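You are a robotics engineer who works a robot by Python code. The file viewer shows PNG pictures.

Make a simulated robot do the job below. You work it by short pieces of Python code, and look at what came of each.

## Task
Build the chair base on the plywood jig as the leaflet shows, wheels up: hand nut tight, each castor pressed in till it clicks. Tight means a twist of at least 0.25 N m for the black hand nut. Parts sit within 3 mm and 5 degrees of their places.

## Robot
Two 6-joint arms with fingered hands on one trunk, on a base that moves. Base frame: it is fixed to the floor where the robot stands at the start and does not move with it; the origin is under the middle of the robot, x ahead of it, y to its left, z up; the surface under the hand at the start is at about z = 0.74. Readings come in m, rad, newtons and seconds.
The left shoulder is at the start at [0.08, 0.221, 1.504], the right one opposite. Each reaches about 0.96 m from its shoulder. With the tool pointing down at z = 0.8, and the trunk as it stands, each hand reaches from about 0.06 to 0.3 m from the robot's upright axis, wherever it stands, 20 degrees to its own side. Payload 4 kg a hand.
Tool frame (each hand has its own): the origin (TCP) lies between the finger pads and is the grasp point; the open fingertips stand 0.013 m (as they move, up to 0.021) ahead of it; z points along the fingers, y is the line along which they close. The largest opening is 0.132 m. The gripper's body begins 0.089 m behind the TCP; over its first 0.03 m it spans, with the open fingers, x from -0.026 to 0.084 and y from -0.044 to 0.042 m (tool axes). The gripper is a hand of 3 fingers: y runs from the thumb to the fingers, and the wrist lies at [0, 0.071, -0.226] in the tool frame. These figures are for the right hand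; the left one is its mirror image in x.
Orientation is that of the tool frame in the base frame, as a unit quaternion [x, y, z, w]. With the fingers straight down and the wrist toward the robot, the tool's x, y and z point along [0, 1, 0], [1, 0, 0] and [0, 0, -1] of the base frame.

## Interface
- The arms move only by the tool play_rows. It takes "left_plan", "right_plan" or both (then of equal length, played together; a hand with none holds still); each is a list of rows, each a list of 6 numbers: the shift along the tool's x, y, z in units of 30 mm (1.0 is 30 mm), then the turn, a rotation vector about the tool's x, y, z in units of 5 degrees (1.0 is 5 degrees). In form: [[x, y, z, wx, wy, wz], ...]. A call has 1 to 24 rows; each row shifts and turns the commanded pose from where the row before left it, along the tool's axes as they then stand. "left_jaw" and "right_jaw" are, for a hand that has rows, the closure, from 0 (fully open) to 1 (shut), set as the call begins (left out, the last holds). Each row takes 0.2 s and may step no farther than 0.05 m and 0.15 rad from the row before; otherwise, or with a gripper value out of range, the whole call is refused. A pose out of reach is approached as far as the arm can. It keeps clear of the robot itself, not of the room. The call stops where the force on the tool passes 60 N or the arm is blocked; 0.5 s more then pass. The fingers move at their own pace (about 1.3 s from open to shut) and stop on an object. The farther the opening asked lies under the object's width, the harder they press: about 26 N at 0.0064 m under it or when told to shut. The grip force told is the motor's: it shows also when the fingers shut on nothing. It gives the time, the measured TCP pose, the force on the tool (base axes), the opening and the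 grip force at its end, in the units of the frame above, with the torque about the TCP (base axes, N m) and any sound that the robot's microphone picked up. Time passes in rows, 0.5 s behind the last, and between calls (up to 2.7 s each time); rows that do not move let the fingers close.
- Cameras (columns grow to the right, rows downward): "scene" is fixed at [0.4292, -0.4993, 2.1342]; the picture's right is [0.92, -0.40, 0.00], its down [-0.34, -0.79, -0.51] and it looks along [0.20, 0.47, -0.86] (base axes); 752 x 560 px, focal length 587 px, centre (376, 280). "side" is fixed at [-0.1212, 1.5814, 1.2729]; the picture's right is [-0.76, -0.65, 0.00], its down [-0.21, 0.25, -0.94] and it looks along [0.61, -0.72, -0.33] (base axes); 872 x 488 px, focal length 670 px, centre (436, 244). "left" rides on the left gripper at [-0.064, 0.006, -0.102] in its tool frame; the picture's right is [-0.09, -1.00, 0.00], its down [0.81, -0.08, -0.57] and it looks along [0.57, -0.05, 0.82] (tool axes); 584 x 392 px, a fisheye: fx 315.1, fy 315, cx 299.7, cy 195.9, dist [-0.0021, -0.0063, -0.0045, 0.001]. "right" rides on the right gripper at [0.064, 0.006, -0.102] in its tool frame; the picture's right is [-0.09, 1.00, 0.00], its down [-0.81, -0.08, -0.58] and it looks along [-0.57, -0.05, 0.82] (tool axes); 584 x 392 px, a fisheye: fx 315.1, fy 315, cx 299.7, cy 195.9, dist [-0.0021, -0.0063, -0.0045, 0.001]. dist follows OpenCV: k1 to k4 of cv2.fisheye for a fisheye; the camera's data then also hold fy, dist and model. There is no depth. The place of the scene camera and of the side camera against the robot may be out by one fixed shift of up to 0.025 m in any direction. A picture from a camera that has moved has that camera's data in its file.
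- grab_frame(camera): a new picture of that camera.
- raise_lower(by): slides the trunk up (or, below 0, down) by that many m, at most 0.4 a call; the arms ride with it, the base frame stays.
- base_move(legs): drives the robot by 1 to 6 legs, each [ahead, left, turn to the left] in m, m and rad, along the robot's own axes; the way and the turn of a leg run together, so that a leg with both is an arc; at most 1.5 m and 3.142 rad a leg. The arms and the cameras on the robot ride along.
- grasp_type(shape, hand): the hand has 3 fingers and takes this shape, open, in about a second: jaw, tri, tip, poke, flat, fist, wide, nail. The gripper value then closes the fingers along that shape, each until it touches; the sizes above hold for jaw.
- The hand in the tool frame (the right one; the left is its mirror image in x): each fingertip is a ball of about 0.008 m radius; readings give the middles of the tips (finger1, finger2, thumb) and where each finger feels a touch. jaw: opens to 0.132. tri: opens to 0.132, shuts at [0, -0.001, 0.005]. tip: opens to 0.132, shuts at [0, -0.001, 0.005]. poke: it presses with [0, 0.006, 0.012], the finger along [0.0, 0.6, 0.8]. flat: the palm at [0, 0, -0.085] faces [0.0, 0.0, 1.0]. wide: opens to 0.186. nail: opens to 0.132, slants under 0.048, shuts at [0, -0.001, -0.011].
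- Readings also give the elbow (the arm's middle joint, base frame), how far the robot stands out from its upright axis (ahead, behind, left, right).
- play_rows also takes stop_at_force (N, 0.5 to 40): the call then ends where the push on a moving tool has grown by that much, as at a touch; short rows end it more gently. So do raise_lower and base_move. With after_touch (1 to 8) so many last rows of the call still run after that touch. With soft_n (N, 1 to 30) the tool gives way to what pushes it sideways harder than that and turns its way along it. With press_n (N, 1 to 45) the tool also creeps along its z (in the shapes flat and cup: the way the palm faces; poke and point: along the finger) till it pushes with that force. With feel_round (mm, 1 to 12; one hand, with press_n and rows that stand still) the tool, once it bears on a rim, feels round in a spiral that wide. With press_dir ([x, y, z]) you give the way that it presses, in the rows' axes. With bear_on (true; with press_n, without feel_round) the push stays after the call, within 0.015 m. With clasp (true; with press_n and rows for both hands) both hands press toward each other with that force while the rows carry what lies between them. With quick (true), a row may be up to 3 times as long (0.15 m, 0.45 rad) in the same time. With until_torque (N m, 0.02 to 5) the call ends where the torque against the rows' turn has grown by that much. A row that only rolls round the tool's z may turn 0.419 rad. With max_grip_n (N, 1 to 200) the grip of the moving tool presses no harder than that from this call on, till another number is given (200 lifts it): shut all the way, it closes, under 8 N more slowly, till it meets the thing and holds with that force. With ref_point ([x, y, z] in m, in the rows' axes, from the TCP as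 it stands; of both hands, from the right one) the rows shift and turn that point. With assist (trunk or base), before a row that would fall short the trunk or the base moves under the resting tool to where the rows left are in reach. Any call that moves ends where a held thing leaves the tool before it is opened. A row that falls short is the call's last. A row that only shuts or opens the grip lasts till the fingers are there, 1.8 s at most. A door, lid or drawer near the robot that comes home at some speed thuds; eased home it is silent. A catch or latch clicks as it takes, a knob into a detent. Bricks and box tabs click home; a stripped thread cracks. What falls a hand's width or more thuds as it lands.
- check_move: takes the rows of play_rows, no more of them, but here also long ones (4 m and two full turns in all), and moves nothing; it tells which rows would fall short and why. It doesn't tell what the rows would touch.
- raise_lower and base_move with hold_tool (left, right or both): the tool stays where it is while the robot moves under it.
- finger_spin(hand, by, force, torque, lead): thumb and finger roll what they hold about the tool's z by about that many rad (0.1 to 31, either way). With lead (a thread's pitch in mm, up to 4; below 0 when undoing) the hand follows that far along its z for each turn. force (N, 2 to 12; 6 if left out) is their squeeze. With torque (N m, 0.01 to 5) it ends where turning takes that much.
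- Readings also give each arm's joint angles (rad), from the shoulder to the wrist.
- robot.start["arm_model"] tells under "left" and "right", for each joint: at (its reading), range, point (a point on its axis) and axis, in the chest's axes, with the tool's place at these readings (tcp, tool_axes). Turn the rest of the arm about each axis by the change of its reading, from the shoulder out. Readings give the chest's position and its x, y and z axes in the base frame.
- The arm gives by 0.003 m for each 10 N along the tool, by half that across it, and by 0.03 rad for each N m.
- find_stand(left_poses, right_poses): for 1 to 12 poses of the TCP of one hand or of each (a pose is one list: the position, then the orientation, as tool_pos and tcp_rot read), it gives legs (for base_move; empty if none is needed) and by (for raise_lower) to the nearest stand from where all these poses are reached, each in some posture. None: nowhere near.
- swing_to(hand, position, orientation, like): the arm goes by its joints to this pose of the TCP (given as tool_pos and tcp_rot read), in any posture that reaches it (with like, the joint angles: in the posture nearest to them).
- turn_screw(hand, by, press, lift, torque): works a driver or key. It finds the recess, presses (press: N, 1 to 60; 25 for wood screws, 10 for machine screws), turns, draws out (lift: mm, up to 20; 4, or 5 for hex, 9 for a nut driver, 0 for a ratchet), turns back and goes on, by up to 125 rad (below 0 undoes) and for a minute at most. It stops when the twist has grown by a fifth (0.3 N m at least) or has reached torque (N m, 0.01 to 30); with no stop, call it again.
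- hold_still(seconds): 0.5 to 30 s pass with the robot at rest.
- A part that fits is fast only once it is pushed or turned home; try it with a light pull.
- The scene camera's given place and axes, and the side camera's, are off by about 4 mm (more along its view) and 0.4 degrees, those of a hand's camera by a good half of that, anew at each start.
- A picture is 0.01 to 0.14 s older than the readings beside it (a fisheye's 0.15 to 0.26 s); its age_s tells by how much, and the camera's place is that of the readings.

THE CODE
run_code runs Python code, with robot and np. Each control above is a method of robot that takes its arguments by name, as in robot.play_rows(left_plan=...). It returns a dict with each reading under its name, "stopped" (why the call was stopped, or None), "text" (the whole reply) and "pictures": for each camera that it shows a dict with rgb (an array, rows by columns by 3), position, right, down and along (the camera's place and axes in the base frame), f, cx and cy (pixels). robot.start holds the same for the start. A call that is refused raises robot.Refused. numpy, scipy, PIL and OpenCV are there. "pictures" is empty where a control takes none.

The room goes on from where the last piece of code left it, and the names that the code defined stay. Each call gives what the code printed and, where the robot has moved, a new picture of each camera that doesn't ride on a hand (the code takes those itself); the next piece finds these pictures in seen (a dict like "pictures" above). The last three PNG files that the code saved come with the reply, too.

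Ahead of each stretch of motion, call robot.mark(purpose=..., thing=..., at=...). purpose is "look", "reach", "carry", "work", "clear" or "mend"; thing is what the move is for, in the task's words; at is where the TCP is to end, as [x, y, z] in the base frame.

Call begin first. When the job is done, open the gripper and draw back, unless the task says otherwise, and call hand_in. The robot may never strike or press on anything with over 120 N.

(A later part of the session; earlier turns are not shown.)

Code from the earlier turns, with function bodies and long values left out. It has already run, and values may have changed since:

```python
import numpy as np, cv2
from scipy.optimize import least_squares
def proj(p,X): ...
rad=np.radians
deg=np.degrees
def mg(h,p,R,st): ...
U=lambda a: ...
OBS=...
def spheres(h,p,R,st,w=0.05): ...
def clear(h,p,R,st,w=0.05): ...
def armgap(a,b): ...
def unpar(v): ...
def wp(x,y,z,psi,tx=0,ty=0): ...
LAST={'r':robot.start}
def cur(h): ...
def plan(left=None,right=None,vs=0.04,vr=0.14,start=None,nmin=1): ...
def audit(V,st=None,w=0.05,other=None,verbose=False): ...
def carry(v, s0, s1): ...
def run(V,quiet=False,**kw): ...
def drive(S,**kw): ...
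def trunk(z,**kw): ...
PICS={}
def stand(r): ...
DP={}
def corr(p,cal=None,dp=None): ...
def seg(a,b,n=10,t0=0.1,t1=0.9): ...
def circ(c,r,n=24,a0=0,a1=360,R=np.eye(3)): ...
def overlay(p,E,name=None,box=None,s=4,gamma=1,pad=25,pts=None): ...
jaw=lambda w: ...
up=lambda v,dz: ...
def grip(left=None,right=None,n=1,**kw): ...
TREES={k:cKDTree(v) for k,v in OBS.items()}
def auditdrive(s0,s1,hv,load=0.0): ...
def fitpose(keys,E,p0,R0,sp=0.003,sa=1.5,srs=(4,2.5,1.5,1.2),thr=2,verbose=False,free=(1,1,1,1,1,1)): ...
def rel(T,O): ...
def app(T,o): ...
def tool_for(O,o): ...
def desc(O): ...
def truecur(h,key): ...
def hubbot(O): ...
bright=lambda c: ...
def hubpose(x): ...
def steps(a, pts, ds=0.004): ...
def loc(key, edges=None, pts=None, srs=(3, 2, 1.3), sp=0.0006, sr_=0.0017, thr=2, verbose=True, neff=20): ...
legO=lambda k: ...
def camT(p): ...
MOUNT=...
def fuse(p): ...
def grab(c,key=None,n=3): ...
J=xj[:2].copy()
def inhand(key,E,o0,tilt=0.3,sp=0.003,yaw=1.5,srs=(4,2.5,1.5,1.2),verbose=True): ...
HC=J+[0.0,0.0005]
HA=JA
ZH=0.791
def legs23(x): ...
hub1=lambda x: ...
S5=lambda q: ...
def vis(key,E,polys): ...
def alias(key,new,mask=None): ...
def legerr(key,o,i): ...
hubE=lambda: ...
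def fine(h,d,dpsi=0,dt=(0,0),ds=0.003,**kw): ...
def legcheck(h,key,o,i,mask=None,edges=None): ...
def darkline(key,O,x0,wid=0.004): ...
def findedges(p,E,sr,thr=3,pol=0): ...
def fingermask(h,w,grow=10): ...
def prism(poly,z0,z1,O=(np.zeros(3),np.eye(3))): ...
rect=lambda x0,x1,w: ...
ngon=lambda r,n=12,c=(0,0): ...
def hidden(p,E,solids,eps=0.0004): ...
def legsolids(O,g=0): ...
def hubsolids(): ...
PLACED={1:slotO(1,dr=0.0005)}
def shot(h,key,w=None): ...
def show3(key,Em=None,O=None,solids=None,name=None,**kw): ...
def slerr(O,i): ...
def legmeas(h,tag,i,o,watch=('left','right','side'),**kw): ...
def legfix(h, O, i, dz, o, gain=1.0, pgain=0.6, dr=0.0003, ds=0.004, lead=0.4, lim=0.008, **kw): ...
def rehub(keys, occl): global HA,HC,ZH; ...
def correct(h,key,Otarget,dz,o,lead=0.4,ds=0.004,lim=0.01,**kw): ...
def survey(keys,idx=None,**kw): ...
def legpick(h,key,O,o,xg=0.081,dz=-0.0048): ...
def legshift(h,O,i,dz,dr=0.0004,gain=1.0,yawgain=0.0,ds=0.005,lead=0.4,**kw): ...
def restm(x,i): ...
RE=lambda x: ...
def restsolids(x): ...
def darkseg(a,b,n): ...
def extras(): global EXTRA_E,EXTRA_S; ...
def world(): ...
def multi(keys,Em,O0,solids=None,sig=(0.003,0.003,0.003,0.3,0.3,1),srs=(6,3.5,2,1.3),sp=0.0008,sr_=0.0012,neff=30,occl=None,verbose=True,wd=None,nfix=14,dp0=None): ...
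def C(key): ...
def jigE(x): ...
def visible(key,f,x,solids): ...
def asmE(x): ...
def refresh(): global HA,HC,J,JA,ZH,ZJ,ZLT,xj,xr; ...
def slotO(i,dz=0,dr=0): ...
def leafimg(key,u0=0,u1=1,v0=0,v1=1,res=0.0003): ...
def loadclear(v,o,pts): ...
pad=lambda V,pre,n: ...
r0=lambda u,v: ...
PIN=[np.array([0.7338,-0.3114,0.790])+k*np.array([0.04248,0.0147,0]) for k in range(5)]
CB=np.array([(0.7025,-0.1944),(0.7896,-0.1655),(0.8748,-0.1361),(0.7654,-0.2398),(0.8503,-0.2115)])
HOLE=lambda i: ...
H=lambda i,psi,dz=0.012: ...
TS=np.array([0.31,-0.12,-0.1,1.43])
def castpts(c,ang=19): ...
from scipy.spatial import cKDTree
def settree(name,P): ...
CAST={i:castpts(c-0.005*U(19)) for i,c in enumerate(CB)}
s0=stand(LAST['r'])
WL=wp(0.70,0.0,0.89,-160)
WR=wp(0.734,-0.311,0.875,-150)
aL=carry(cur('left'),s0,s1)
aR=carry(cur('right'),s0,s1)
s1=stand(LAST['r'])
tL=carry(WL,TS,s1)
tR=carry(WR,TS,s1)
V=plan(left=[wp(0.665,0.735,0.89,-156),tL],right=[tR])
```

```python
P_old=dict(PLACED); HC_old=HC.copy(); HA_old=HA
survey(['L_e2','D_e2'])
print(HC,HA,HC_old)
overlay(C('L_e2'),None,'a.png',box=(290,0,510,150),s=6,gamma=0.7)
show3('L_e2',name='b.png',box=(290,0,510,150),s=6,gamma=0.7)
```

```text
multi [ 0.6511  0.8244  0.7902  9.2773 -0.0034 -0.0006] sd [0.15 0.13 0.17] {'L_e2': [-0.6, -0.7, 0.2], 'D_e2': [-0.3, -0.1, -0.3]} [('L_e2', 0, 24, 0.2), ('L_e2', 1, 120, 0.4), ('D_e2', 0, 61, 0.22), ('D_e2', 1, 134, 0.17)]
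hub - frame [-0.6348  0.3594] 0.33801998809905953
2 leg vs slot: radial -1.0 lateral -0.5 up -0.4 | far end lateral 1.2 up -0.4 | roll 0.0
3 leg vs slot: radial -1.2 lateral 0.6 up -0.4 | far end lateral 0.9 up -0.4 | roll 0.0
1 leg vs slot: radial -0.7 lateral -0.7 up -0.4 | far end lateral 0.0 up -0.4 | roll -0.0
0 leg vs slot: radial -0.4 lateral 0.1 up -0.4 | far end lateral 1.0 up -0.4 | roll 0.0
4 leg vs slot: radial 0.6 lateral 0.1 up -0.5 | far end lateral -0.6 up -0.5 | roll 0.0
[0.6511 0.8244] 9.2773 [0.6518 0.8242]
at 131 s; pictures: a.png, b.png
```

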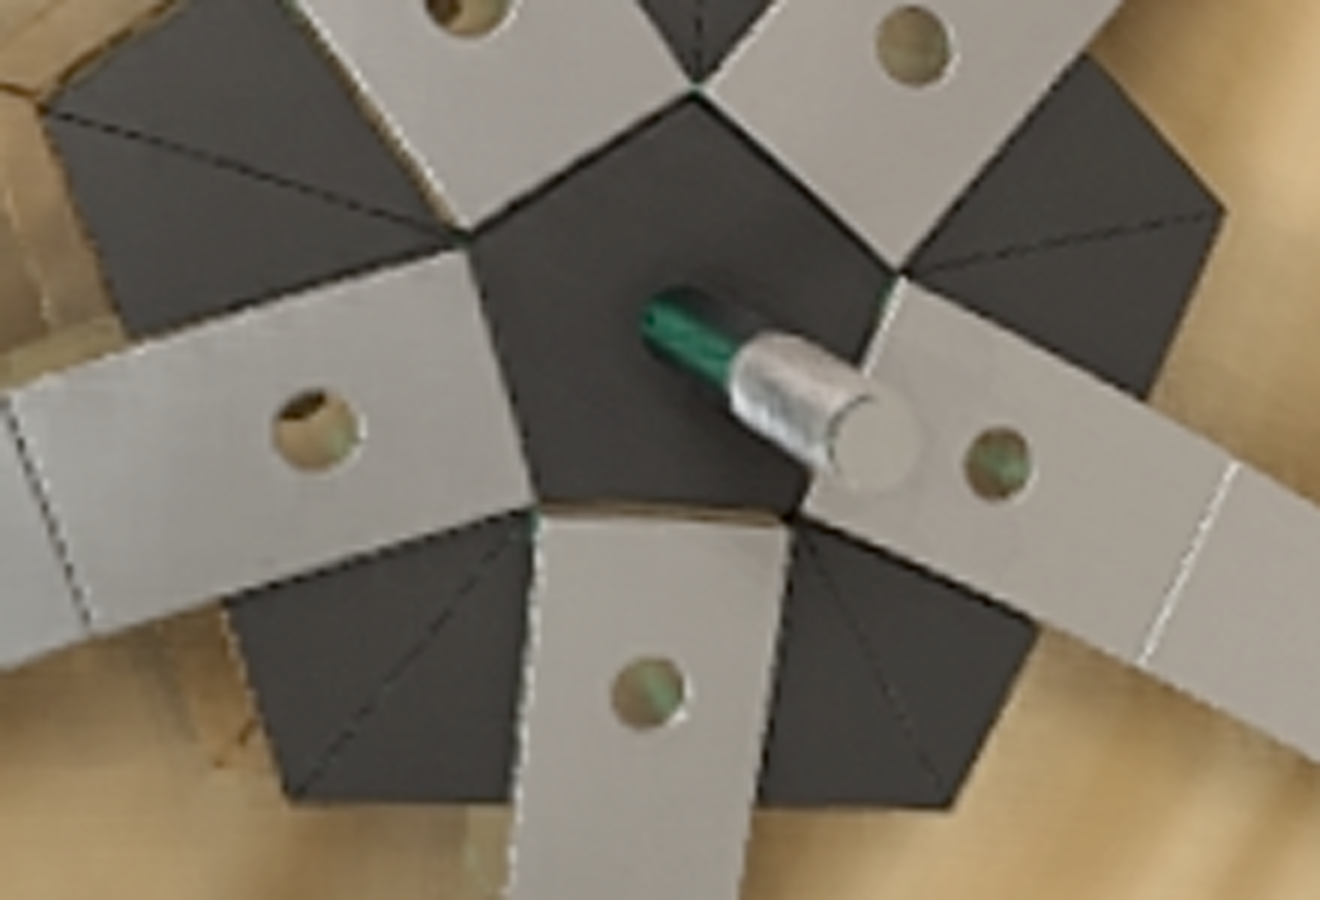

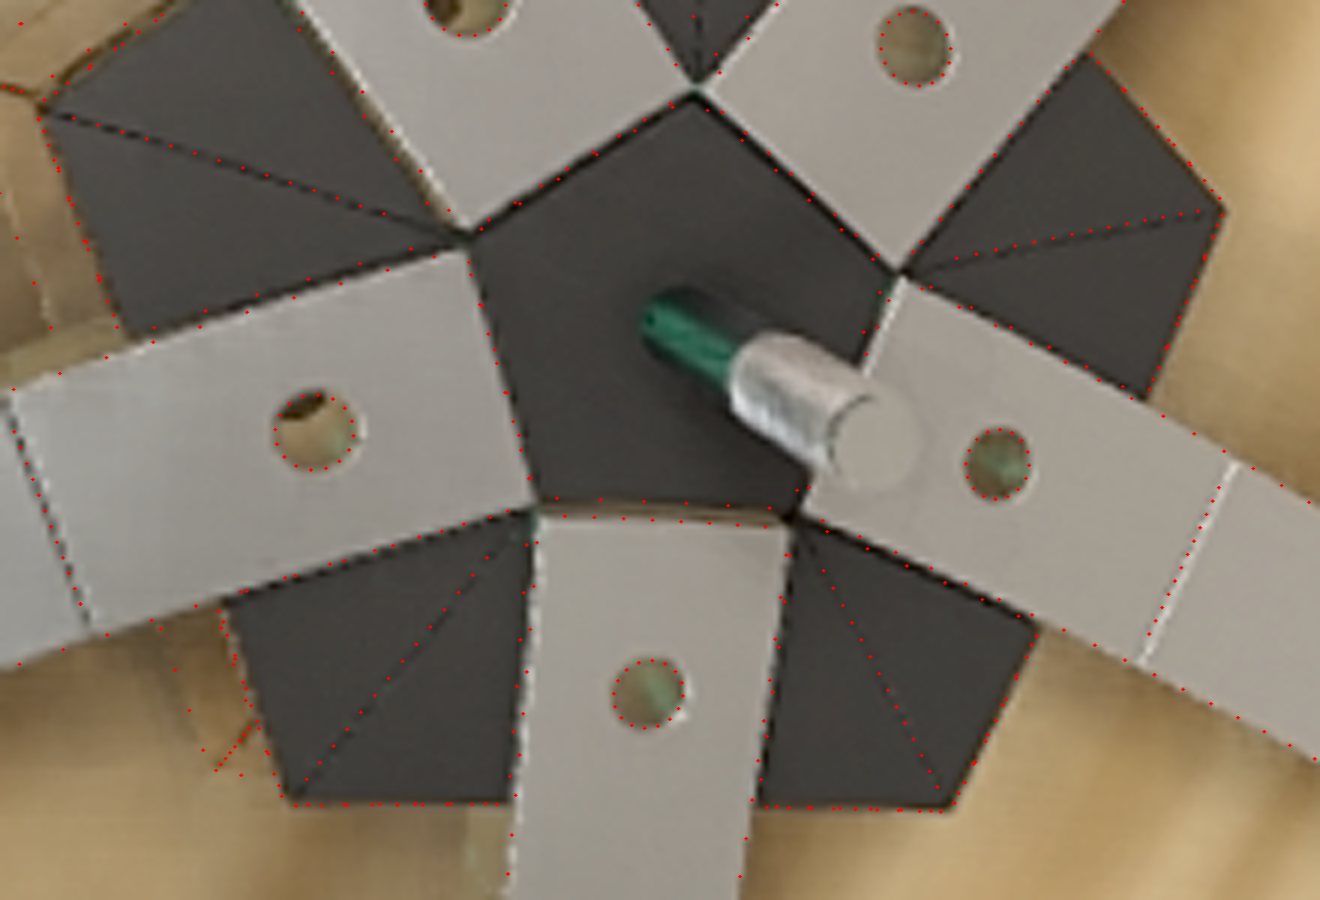

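```python
r=drive(TS)
shot('left','L_e3'); shot('right','R_e3'); grab('scene','S_e3')
overlay(C('R_e3'),None,'a.png',box=(0,0,584,392),s=2,gamma=0.7,pts=PIN)
overlay(C('L_e3'),None,'b.png',box=(0,0,584,392),s=2,gamma=0.7,pts=PIN)
```

```text
left [   0.7026    0.0004    0.8897 -159.2236    0.1235   -0.2245] F [0.6, -0.5, -0.2] T [-0.02, 0.0, -0.03] w 0.0291 g 0.0
right [   0.7376   -0.31      0.8751 -149.3334   -0.2987    0.1701] F [-0.6, 0.0, -0.8] T [0.0, 0.0, 0.02] w 0.0299 g 0.1
  stand [ 0.3123 -0.1208 -0.093   1.4286] t 135.0 []
at 135 s; pictures: scene, side, a.png, b.png
```

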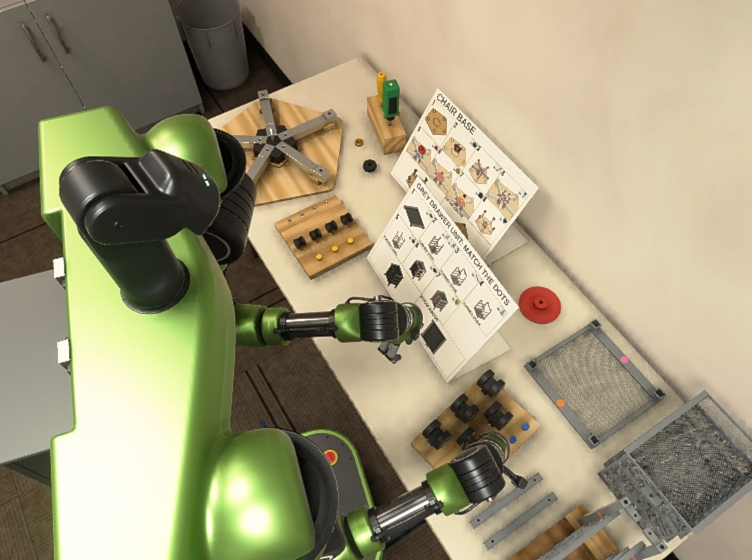

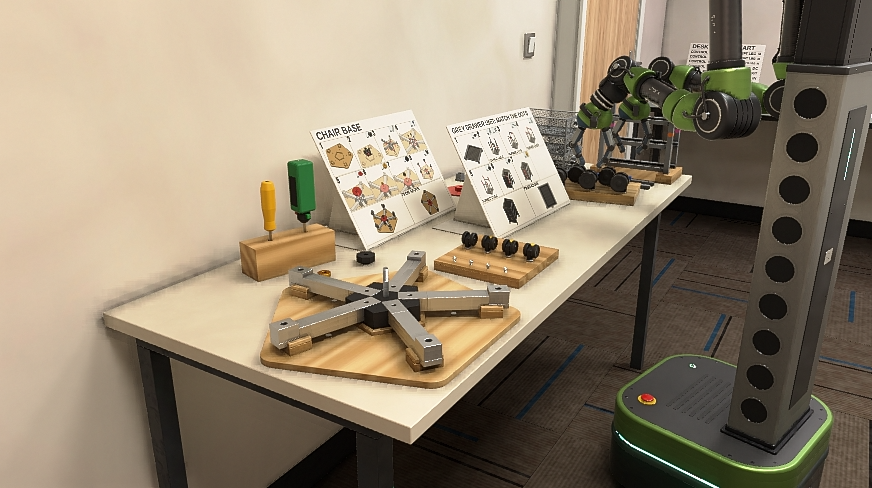

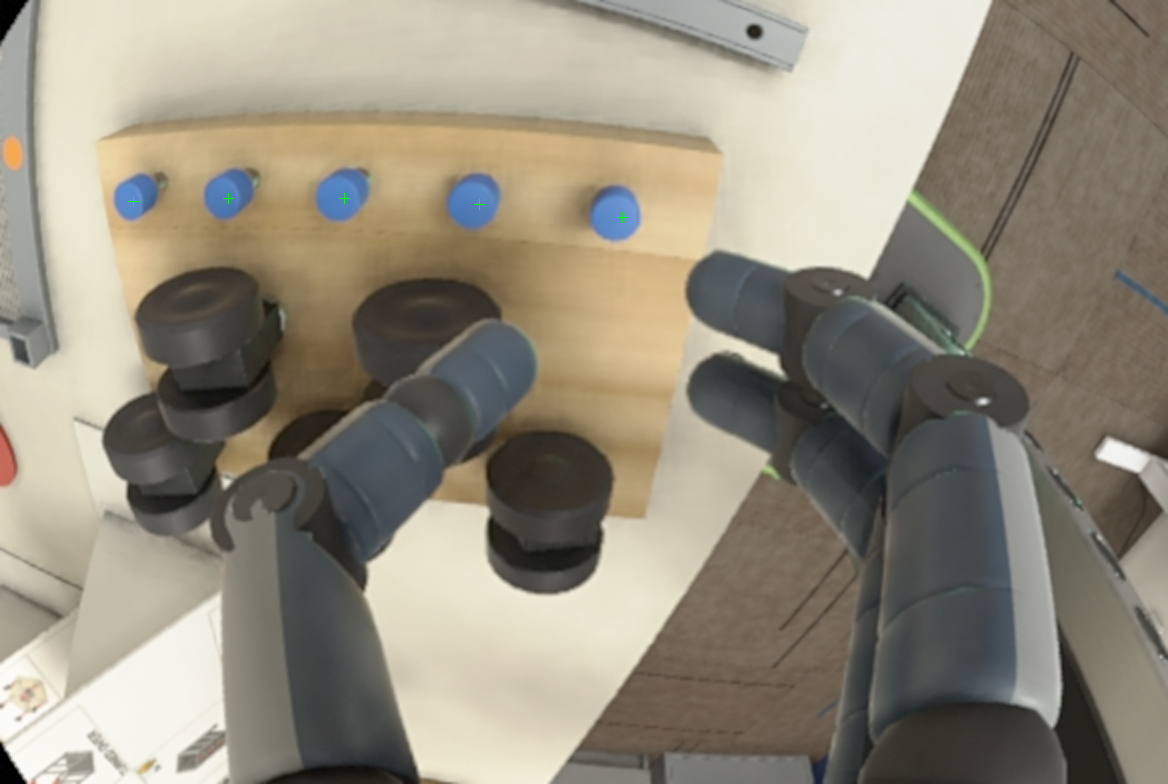

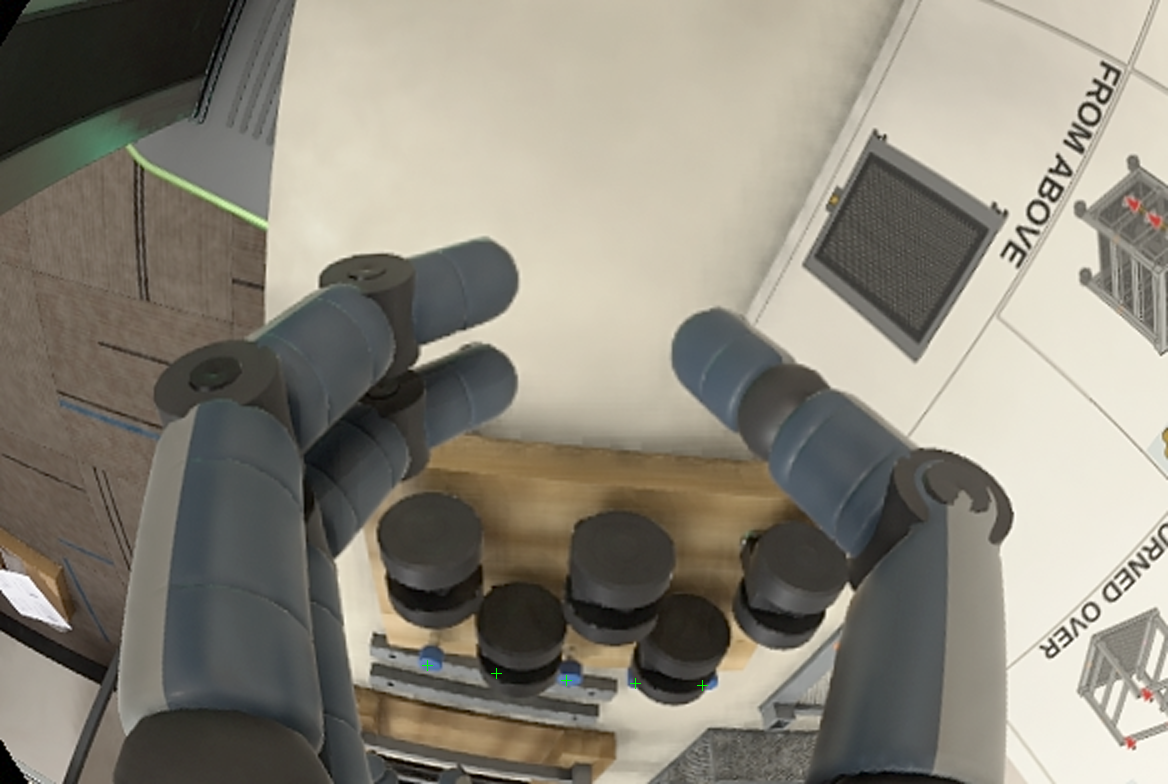

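```python
def frame_for(a):
    a=np.array(a,float)/np.linalg.norm(a); x=np.cross([0,1,0],a); x/=np.linalg.norm(x); return np.c_[x,np.cross(a,x),a]
def cylE(cam,T,R,r,h,n=10,ns=4,parts='tsb',gap=12):
    # outline of a cylinder: top centre T, axis R[:,2] (up), length h downward; cam: camera position
    c=R.T@(np.array(cam)-T); d=np.hypot(c[0],c[1]); a=deg(np.arctan2(c[1],c[0])); w=deg(np.arccos(min(r/max(d,1e-6),1))); E=[]
    if 't' in parts: E.append(circ(T,r,n,a+w+gap/2,a+360-w-gap/2,R))
    if 'n' in parts: E.append(circ(T,r,n,a-w+gap,a+w-gap,R))
    if 'b' in parts: E.append(circ(T-R[:,2]*h,r,n,a-w+gap/2,a+w-gap/2+1e-3,R))
    if 's' in parts:
        for s in(1,-1):
            o=R@np.r_[r*U(a+s*w),0]; E.append(seg(T+o,T+o-R[:,2]*h,ns,0.12,0.88))
    return np.vstack(E)
def chan(key,kind):
    p=C(key); c=p['rgb'].astype(np.float32)
    p['lin']={'blue':lambda:(c[...,2]-c[...,0])[...,None],'red':lambda:(c[...,0]-c[...,1])[...,None],'rgb':lambda:255*(c/255)**0.8,'dark':lambda:255*(c/255)**0.5}[kind]().astype(np.float32); return p
def gfit(views,x0,sig,srs=(5,3,2,1.3),sp=0.0008,sr_=0.0012,thr=2,neff=30,verbose=True,keep=True,fs=0.3):
    # views: (key, kind, model(x,campos)->edges[, solids(x)]); each picture gets a small pose error of its own
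    x0=np.array(x0,float); sig=np.array(sig,float); keys=list(dict.fromkeys(v[0] for v in views)); nx=len(x0)
    for k in keys:
        if PICS[k]['cam'] not in MOUNT: PICS[k].setdefault('tool',(np.r_[J,ZH],np.eye(3)))
    sg=np.r_[sig,np.concatenate([np.r_[[sp]*3,[sr_]*3] if PICS[k]['cam'] in MOUNT else np.r_[[min(sp,0.0006)]*3,[min(sr_,0.001)]*3] for k in keys])]; y=np.zeros(len(sg))
    un=lambda y:(x0+(y*sg)[:nx],{k:(y*sg)[nx+6*i:nx+6+6*i] for i,k in enumerate(keys)})
    rob=lambda e,c:np.sign(e)*c*np.sqrt(np.log1p((e/c)**2)); old={k:DP.get(k) for k in keys}
    for sr in srs:
        x,dp=un(y); DP.update(dp); M=[]
        for v in views:
            k,kind,m=v[:3]; p=chan(k,kind); E=m(x,p['position']); q,n,ok=findedges(p,E,sr if p['cam'] in MOUNT else min(sr,2),thr)
            if len(v)>3 and v[3] is not None: ok&=~hidden(p,E,v[3](x))
            if ok.any(): M.append((k,m,p['position'],ok,q[ok],n[ok],np.sqrt(min(1,neff/ok.sum()))))
        def res(y,parts=False):
            x,dp=un(y); R=[y]; P={k:corr(PICS[k],dp=dp[k]) for k in keys}
            for k,m,c,ok,q,n,w in M:
                e=((proj(P[k],m(x,c)[ok,:3])-q)*n).sum(1); R.append(e if parts else w*rob(e/(fs*max(1,sr/1.3)),2))
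            return R if parts else np.concatenate(R)
        s=least_squares(res,y); y=s.x
    x,dp=un(y); DP.update(dp); sd=np.sqrt(np.diag(np.linalg.inv(s.jac.T@s.jac)))*sg
    if verbose: print('gfit',x.round(4).tolist(),'\n  sd',sd[:nx].round(4).tolist(),{k:(v[:3]*1e3).round(1).tolist() for k,v in dp.items()},[(m[0],len(e),round(float(np.median(np.abs(e))),2)) for m,e in zip(M,res(y,True)[1:])])
    if not keep:
        for k,v in old.items(): DP[k]=np.zeros(6) if v is None else v
    return x
I3=np.eye(3)
def pinsm(idx): return lambda x,c:np.vstack([cylE(c,np.r_[x[3+2*i:5+2*i],x[0]],I3,x[1],x[2]) for i in idx])
x0=np.r_[0.790,0.0075,0.012,np.array(PIN)[:,:2].ravel()]
xp=gfit([('R_e3','blue',pinsm(range(5))),('R0','blue',pinsm([0,1,4])),('S_e0','blue',pinsm(range(5))),('L_e3','blue',pinsm([0]))],x0,np.r_[0.003,0.001,0.003,[0.003]*10],sp=0.0012,sr_=0.002)
overlay(C('R_e3'),pinsm(range(5))(xp,C('R_e3')['position']),'a.png',s=5,pad=12)
overlay(C('R0'),pinsm(range(5))(xp,C('R0')['position']),'b.png',s=7,pad=12)
print(np.linalg.norm(np.diff(xp[3:].reshape(5,2),axis=0),axis=1))
```

```text
gfit [0.7906, 0.0075, 0.0103, 0.7347, -0.311, 0.7773, -0.2963, 0.8199, -0.2817, 0.8626, -0.2672, 0.9052, -0.2525] 
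  sd [0.0009, 0.0, 0.0002, 0.0006, 0.0005, 0.0006, 0.0005, 0.0006, 0.0005, 0.0007, 0.0005, 0.0008, 0.0005] {'R_e3': [-1.0, -0.3, -0.6], 'R0': [0.6, 0.5, -0.0], 'S_e0': [-0.1, 0.1, 0.0], 'L_e3': [-0.1, -0.6, 0.5]} [('R_e3', 138, 0.19), ('R0', 80, 0.18), ('S_e0', 140, 0.2), ('L_e3', 28, 0.12)]
[0.045  0.045  0.045  0.0451]
at 135 s; pictures: a.png, b.png
```

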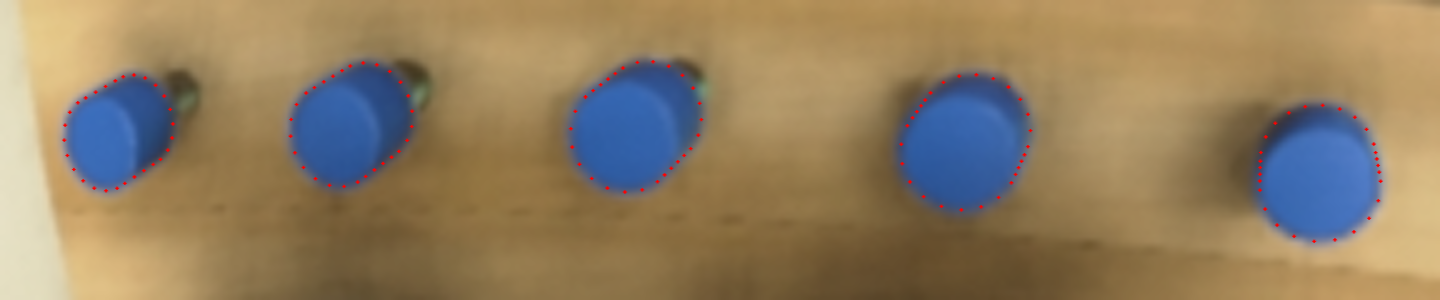

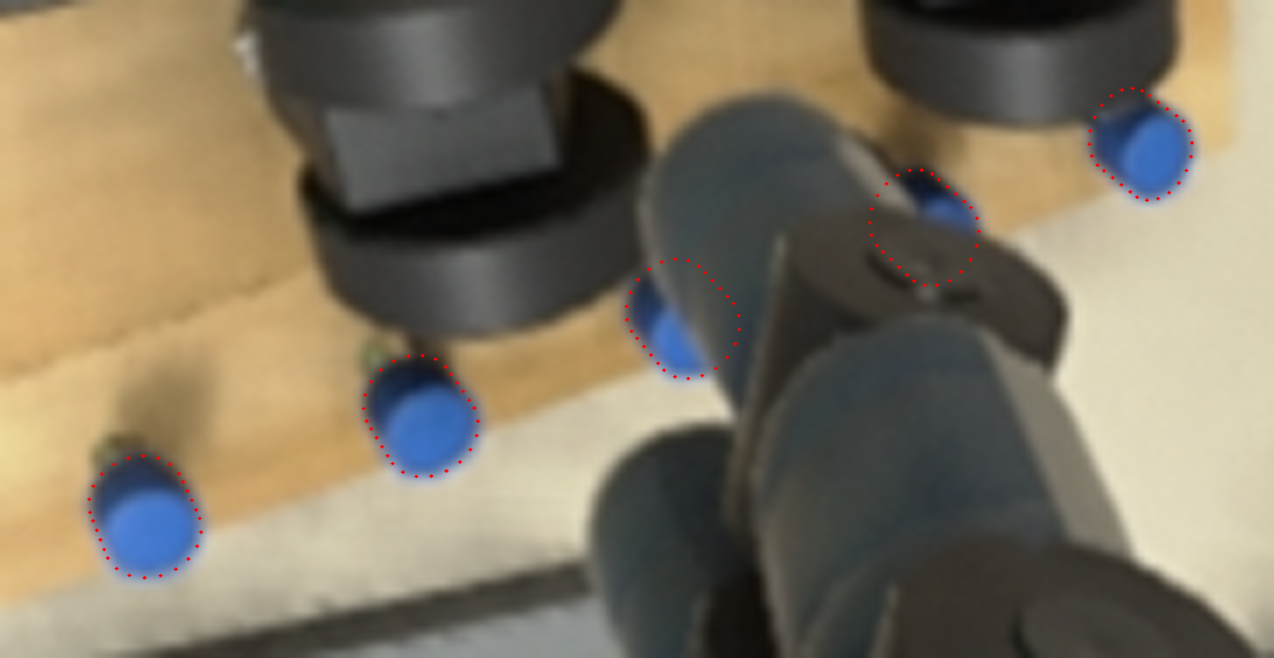

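```python
PIN=[np.r_[xp[3+2*i:5+2*i],xp[0]] for i in range(5)]; PR=0.0075; PH=0.0108
def pinsfix(idx): return lambda x,c:np.vstack([cylE(c,PIN[i],I3,PR,PH) for i in idx])
def pingrasp(i,psi=-150,dz=0.0008): return wp(*(PIN[i][:2]-0.0023*U(psi)),PIN[i][2]+dz,psi)
def pinlook(h,key,idx,i,psi=-150):
    shot(h,key); PICS[key]['mask']=fingermask(h,LAST['r'][h+'_gripper_width'],grow=2)
    gfit([(key,'blue',pinsfix(idx))],[0],[1e-6],sp=0.0015,sr_=0.001,srs=(7,4,2.5,1.5))
    a=truecur(h,key); g=pingrasp(i,psi); print('to go',((g-a)[:3]*1e3).round(1),(g-a)[3:].round(2)); return a,g
g=pingrasp(0); a=truecur('right','R_e3')
V=plan(right=[up(g,0.018)],start={'right':a},vs=0.022); audit(V,w=0.022)
r=run(V,right_jaw=jaw(0.022))
a,g=pinlook('right','R_e4',range(5),0)
overlay(C('R_e4'),pinsfix(range(5))(0,C('R_e4')['position']),'a.png',box=(0,40,584,300),s=2,gamma=0.7)
```

```text
right: 5 rows, joint margin 0.40 (row 0, joint 5), max step 0.06, clear 0.018 castors (row 5), end q [-0.1  -0.21  1.86  0.37 -1.05  2.54]
   arm gap 0.209 (row 0)
right [   0.7355   -0.3099    0.8115 -149.7456    0.0994   -0.0571] F [-0.5, 0.6, 0.4] T [-0.01, -0.02, 0.01] w 0.0206 g 0.0
  stand [ 0.3132 -0.1219 -0.093   1.4298] t 136.5 ["right joints allow a turn about the tool's z of: [0.175, -1.571]"]
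gfit [0.0] 
  sd [0.0] {'R_e4': [-0.6, 0.7, 1.1]} [('R_e4', 133, 0.21)]
to go [  1.   -0.9 -21.1] [-0.14 -0.02  0.01]
at 136 s; pictures: scene, side, a.png
```

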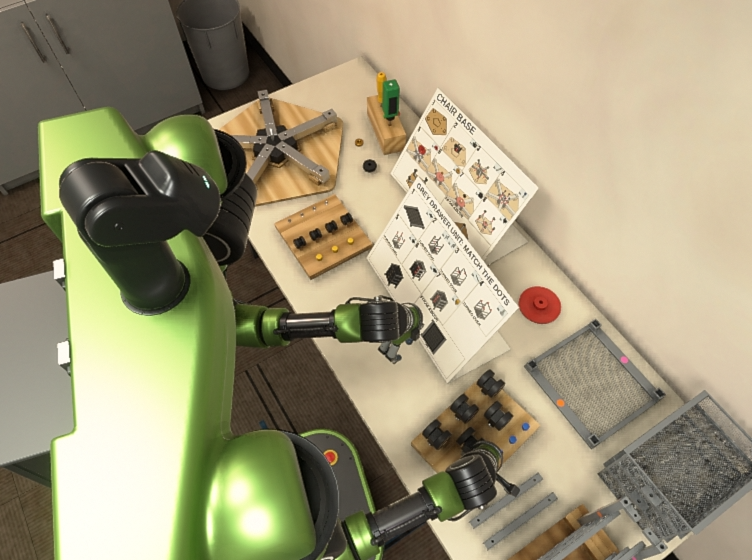

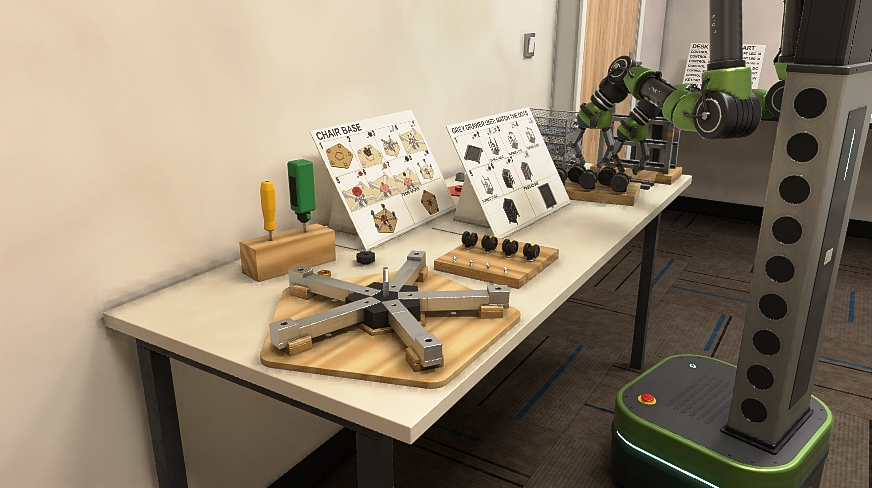

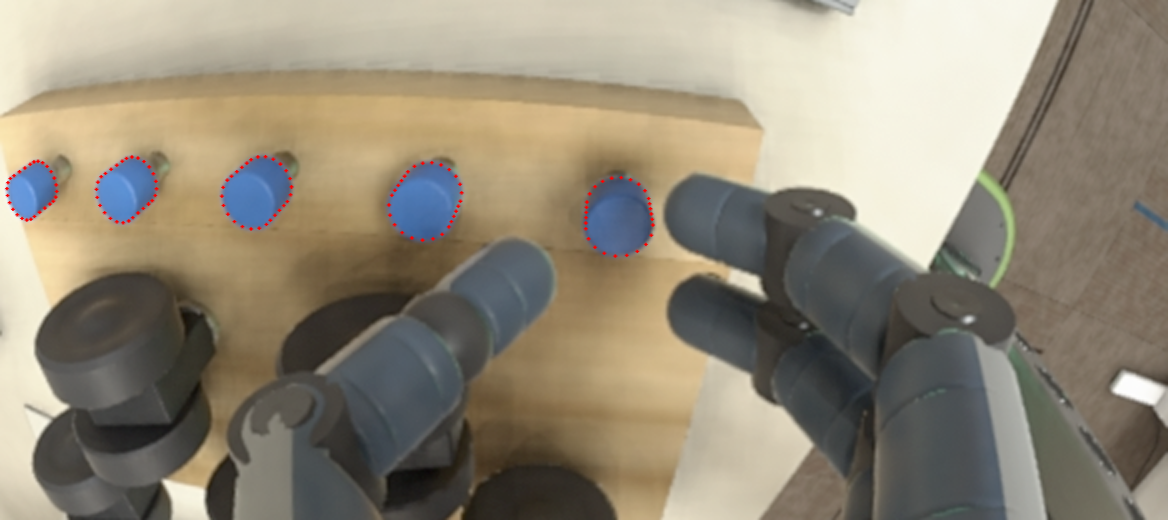

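```python
d=g-a; d[3:]=0; a=cur('right'); m=a+d; m[2]=a[2]+0.4*d[2]
r=run({'right':steps(a,[m,a+d],0.005)},stop_at_force=3)
a,g=pinlook('right','R_e5',range(5),0)
overlay(C('R_e5'),pinsfix(range(5))(0,C('R_e5')['position']),'a.png',box=(150,80,450,260),s=4,gamma=0.7)
print(r['right_fingertips'])
```

```text
right [   0.7379   -0.3105    0.7909 -149.7456    0.0994   -0.0571] F [0.1, -0.9, -0.1] T [-0.01, 0.0, 0.03] w 0.0206 g 0.0
  stand [ 0.3132 -0.1219 -0.093   1.4298] t 138.0 ["right joints allow a turn about the tool's z of: [0.175, -1.745]"]
gfit [0.0] 
  sd [0.0] {'R_e5': [-0.3, 0.2, -1.0]} [('R_e5', 112, 0.22)]
to go [-1.1  0.4  1.9] [-0.16 -0.05 -0.01]
[[0.0119, 0.0191, 0.0052], [-0.0121, 0.0188, 0.0054], [-0.0001, -0.0202, 0.0047]]
at 138 s; pictures: scene, side, a.png
```

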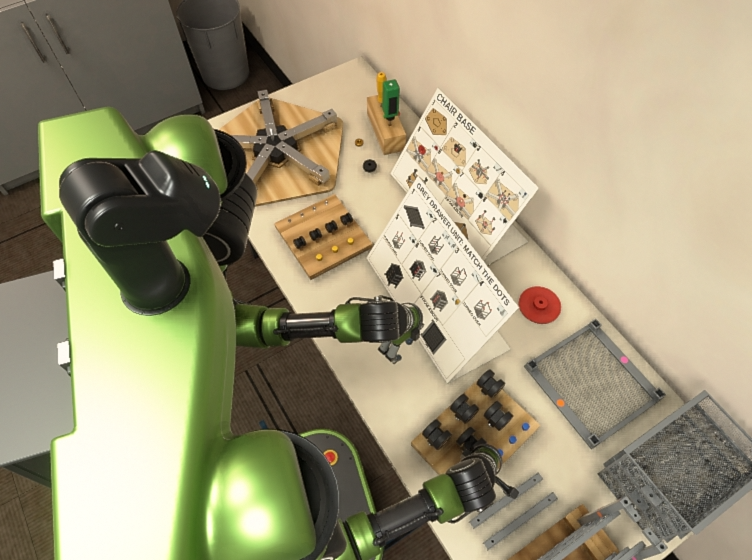

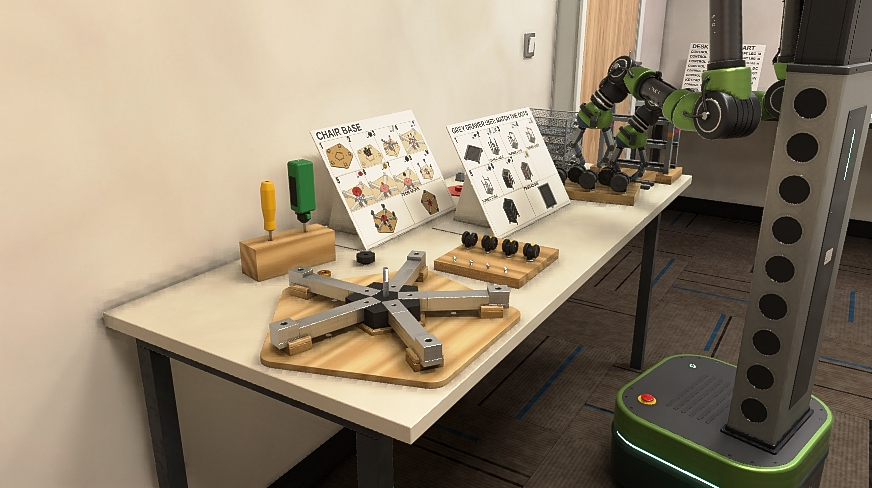

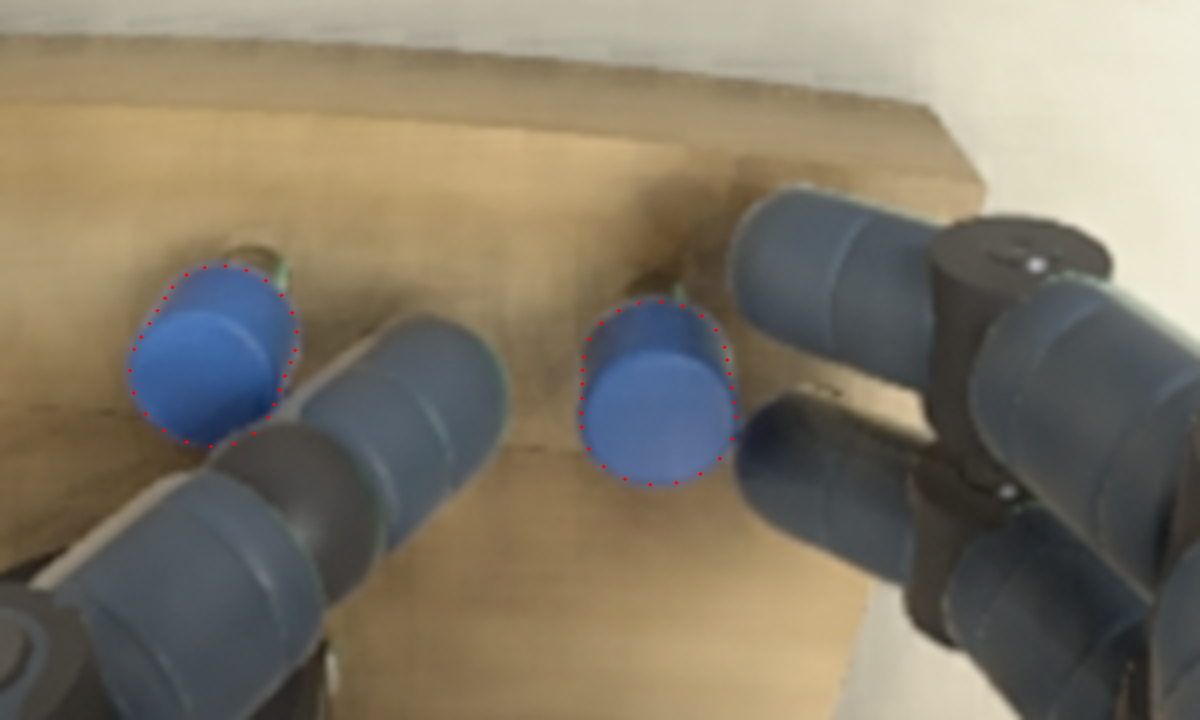

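```python
d=(g-a)[:3]*np.array([0.7,0.7,0.8])
r=fine('right',d,quiet=True)
a,g=pinlook('right','R_e6',range(1,5),0)
r=grip(right=1.0,n=1,max_grip_n=10)
shot('right','R_e7',w=0.009)
overlay(C('R_e7'),pinsfix(range(5))(0,C('R_e7')['position']),'a.png',box=(150,80,450,260),s=4,gamma=0.7)
```

```text
gfit [0.0] 
  sd [0.0] {'R_e6': [0.0, 0.6, -2.2]} [('R_e6', 91, 0.22)]
to go [-1.2 -0.1  2. ] [-0.18 -0.03  0.  ]
right [   0.737    -0.3106    0.7917 -149.7456    0.0994   -0.0571] F [-0.3, 0.3, -0.8] T [-0.01, 0.05, -0.01] w 0.0065 g 10.0
  stand [ 0.3132 -0.1219 -0.093   1.4298] t 139.8 ["right joints allow a turn about the tool's z of: [0.175, -1.745]", 'right_touch: [[0.0076, 0.0076, 0.0052], [-0.0075, 0.0067, 0.0045], [-0.0002, -0.0037, 0.0034]]']
  tips [[0.0116, 0.012, 0.0049], [-0.0125, 0.0107, 0.0051], [-0.0005, -0.0097, 0.0035]]
at 140 s; pictures: scene, side, a.png
```

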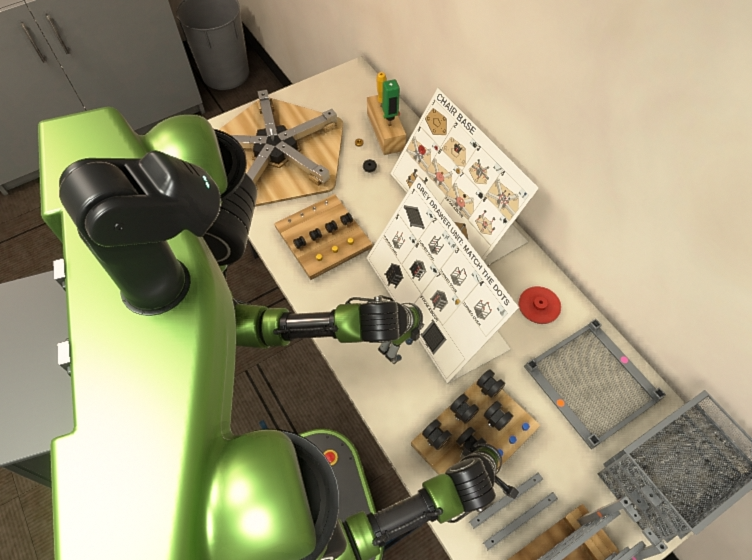

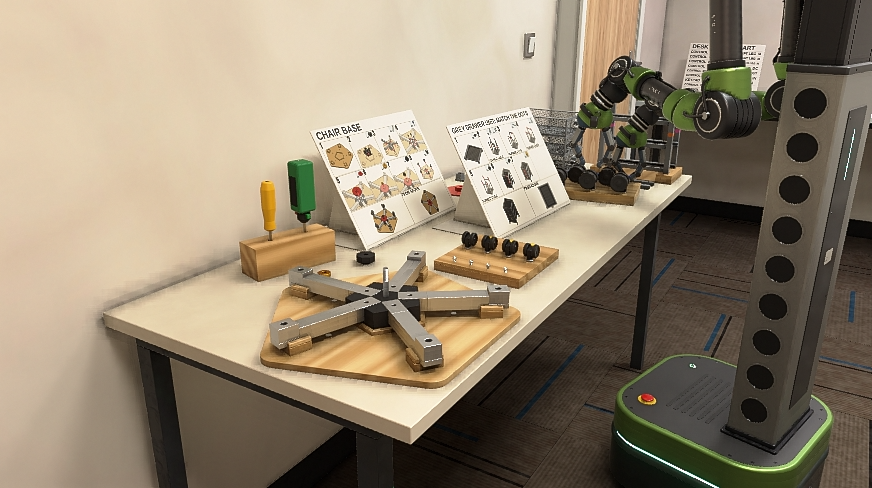

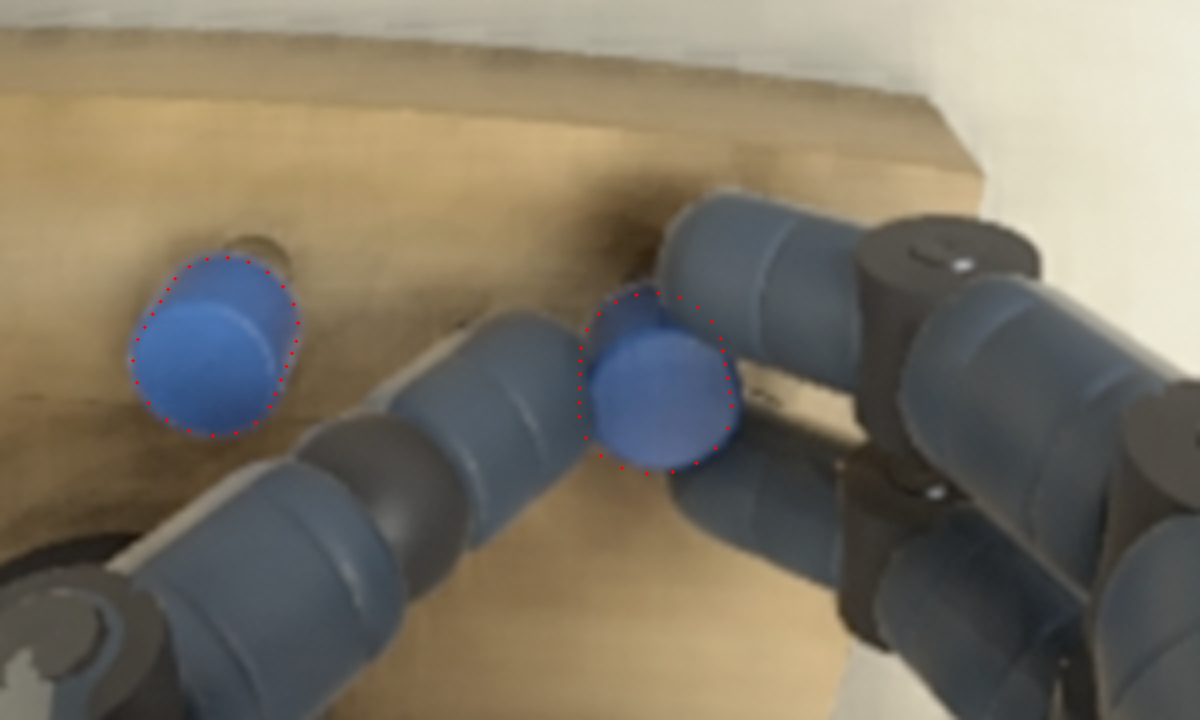

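```python
robot.mark(purpose='carry',thing='blue pin',at=[float(x) for x in HOLE(4)+[0,0,0.012]])
a=cur('right')
r=run({'right':steps(a,[up(a,0.006),up(a,0.03)],0.008).tolist() and np.vstack([steps(a,[up(a,0.004),up(a,0.028)],0.008),[up(a,0.045),up(a,0.065),up(a,0.08)]])})
shot('right','R_e8',w=0.009); shot('left','L_e8'); grab('side','D_e8')
print(r['right_fingertips'])
overlay(C('R_e8'),None,'a.png',box=(230,90,400,230),s=7,gamma=0.7)
overlay(C('L_e8'),None,'b.png',box=(0,0,584,392),s=2,gamma=0.7)
st=stand(LAST['r'])
for w in (wp(0.62,-0.48,0.91,-150),wp(0.60,-0.45,0.91,-150),wp(0.65,-0.52,0.91,-150),wp(0.58,-0.50,0.91,-160),wp(0.66,-0.50,0.92,-140)):
    print(w,round(mg('right',*unpar(w),st),2),clear('right',*unpar(w),st),[round(armgap(spheres('left',*unpar(v),st),spheres('right',*unpar(w),st)),3) for v in (pingrasp(1),up(pingrasp(1),0.11),pingrasp(3))])
```

```text
right [   0.7365   -0.3117    0.8699 -149.7456    0.0994   -0.0571] F [0.1, 0.7, -0.9] T [-0.03, -0.01, -0.03] w 0.0053 g 10.4
  stand [ 0.3131 -0.1219 -0.093   1.4298] t 141.9 ["right joints allow a turn about the tool's z of: [0.175, -1.222]", 'right_touch: [[0.0068, 0.0076, 0.0053], [-0.0079, 0.0072, 0.0051], [0.0001, -0.0029, 0.0046]]']
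[[0.0126, 0.0112, 0.0045], [-0.0123, 0.0107, 0.0046], [-0.0005, -0.0113, 0.0045]]
[   0.62   -0.48    0.91 -150.      0.      0.  ] 0.37 (np.float64(-0.012143475783955712), 'rack') [np.float64(0.069), np.float64(0.096), np.float64(0.146)]
[   0.6    -0.45    0.91 -150.      0.      0.  ] 0.42 (np.float64(-0.011431775443894603), 'rack') [np.float64(0.058), np.float64(0.086), np.float64(0.141)]
[   0.65   -0.52    0.91 -150.      0.      0.  ] 0.33 (np.float64(-0.04527865558593034), 'rack') [np.float64(0.091), np.float64(0.115), np.float64(0.157)]
[   0.58   -0.5     0.91 -160.      0.      0.  ] 0.39 (np.float64(0.006022196610585957), 'rack') [np.float64(0.108), np.float64(0.131), np.float64(0.167)]
[   0.66   -0.5     0.92 -140.      0.      0.  ] 0.24 (np.float64(-0.03794983385805633), 'rack') [np.float64(0.07), np.float64(0.091), np.float64(0.135)]
at 142 s; pictures: scene, side, a.png, b.png
```

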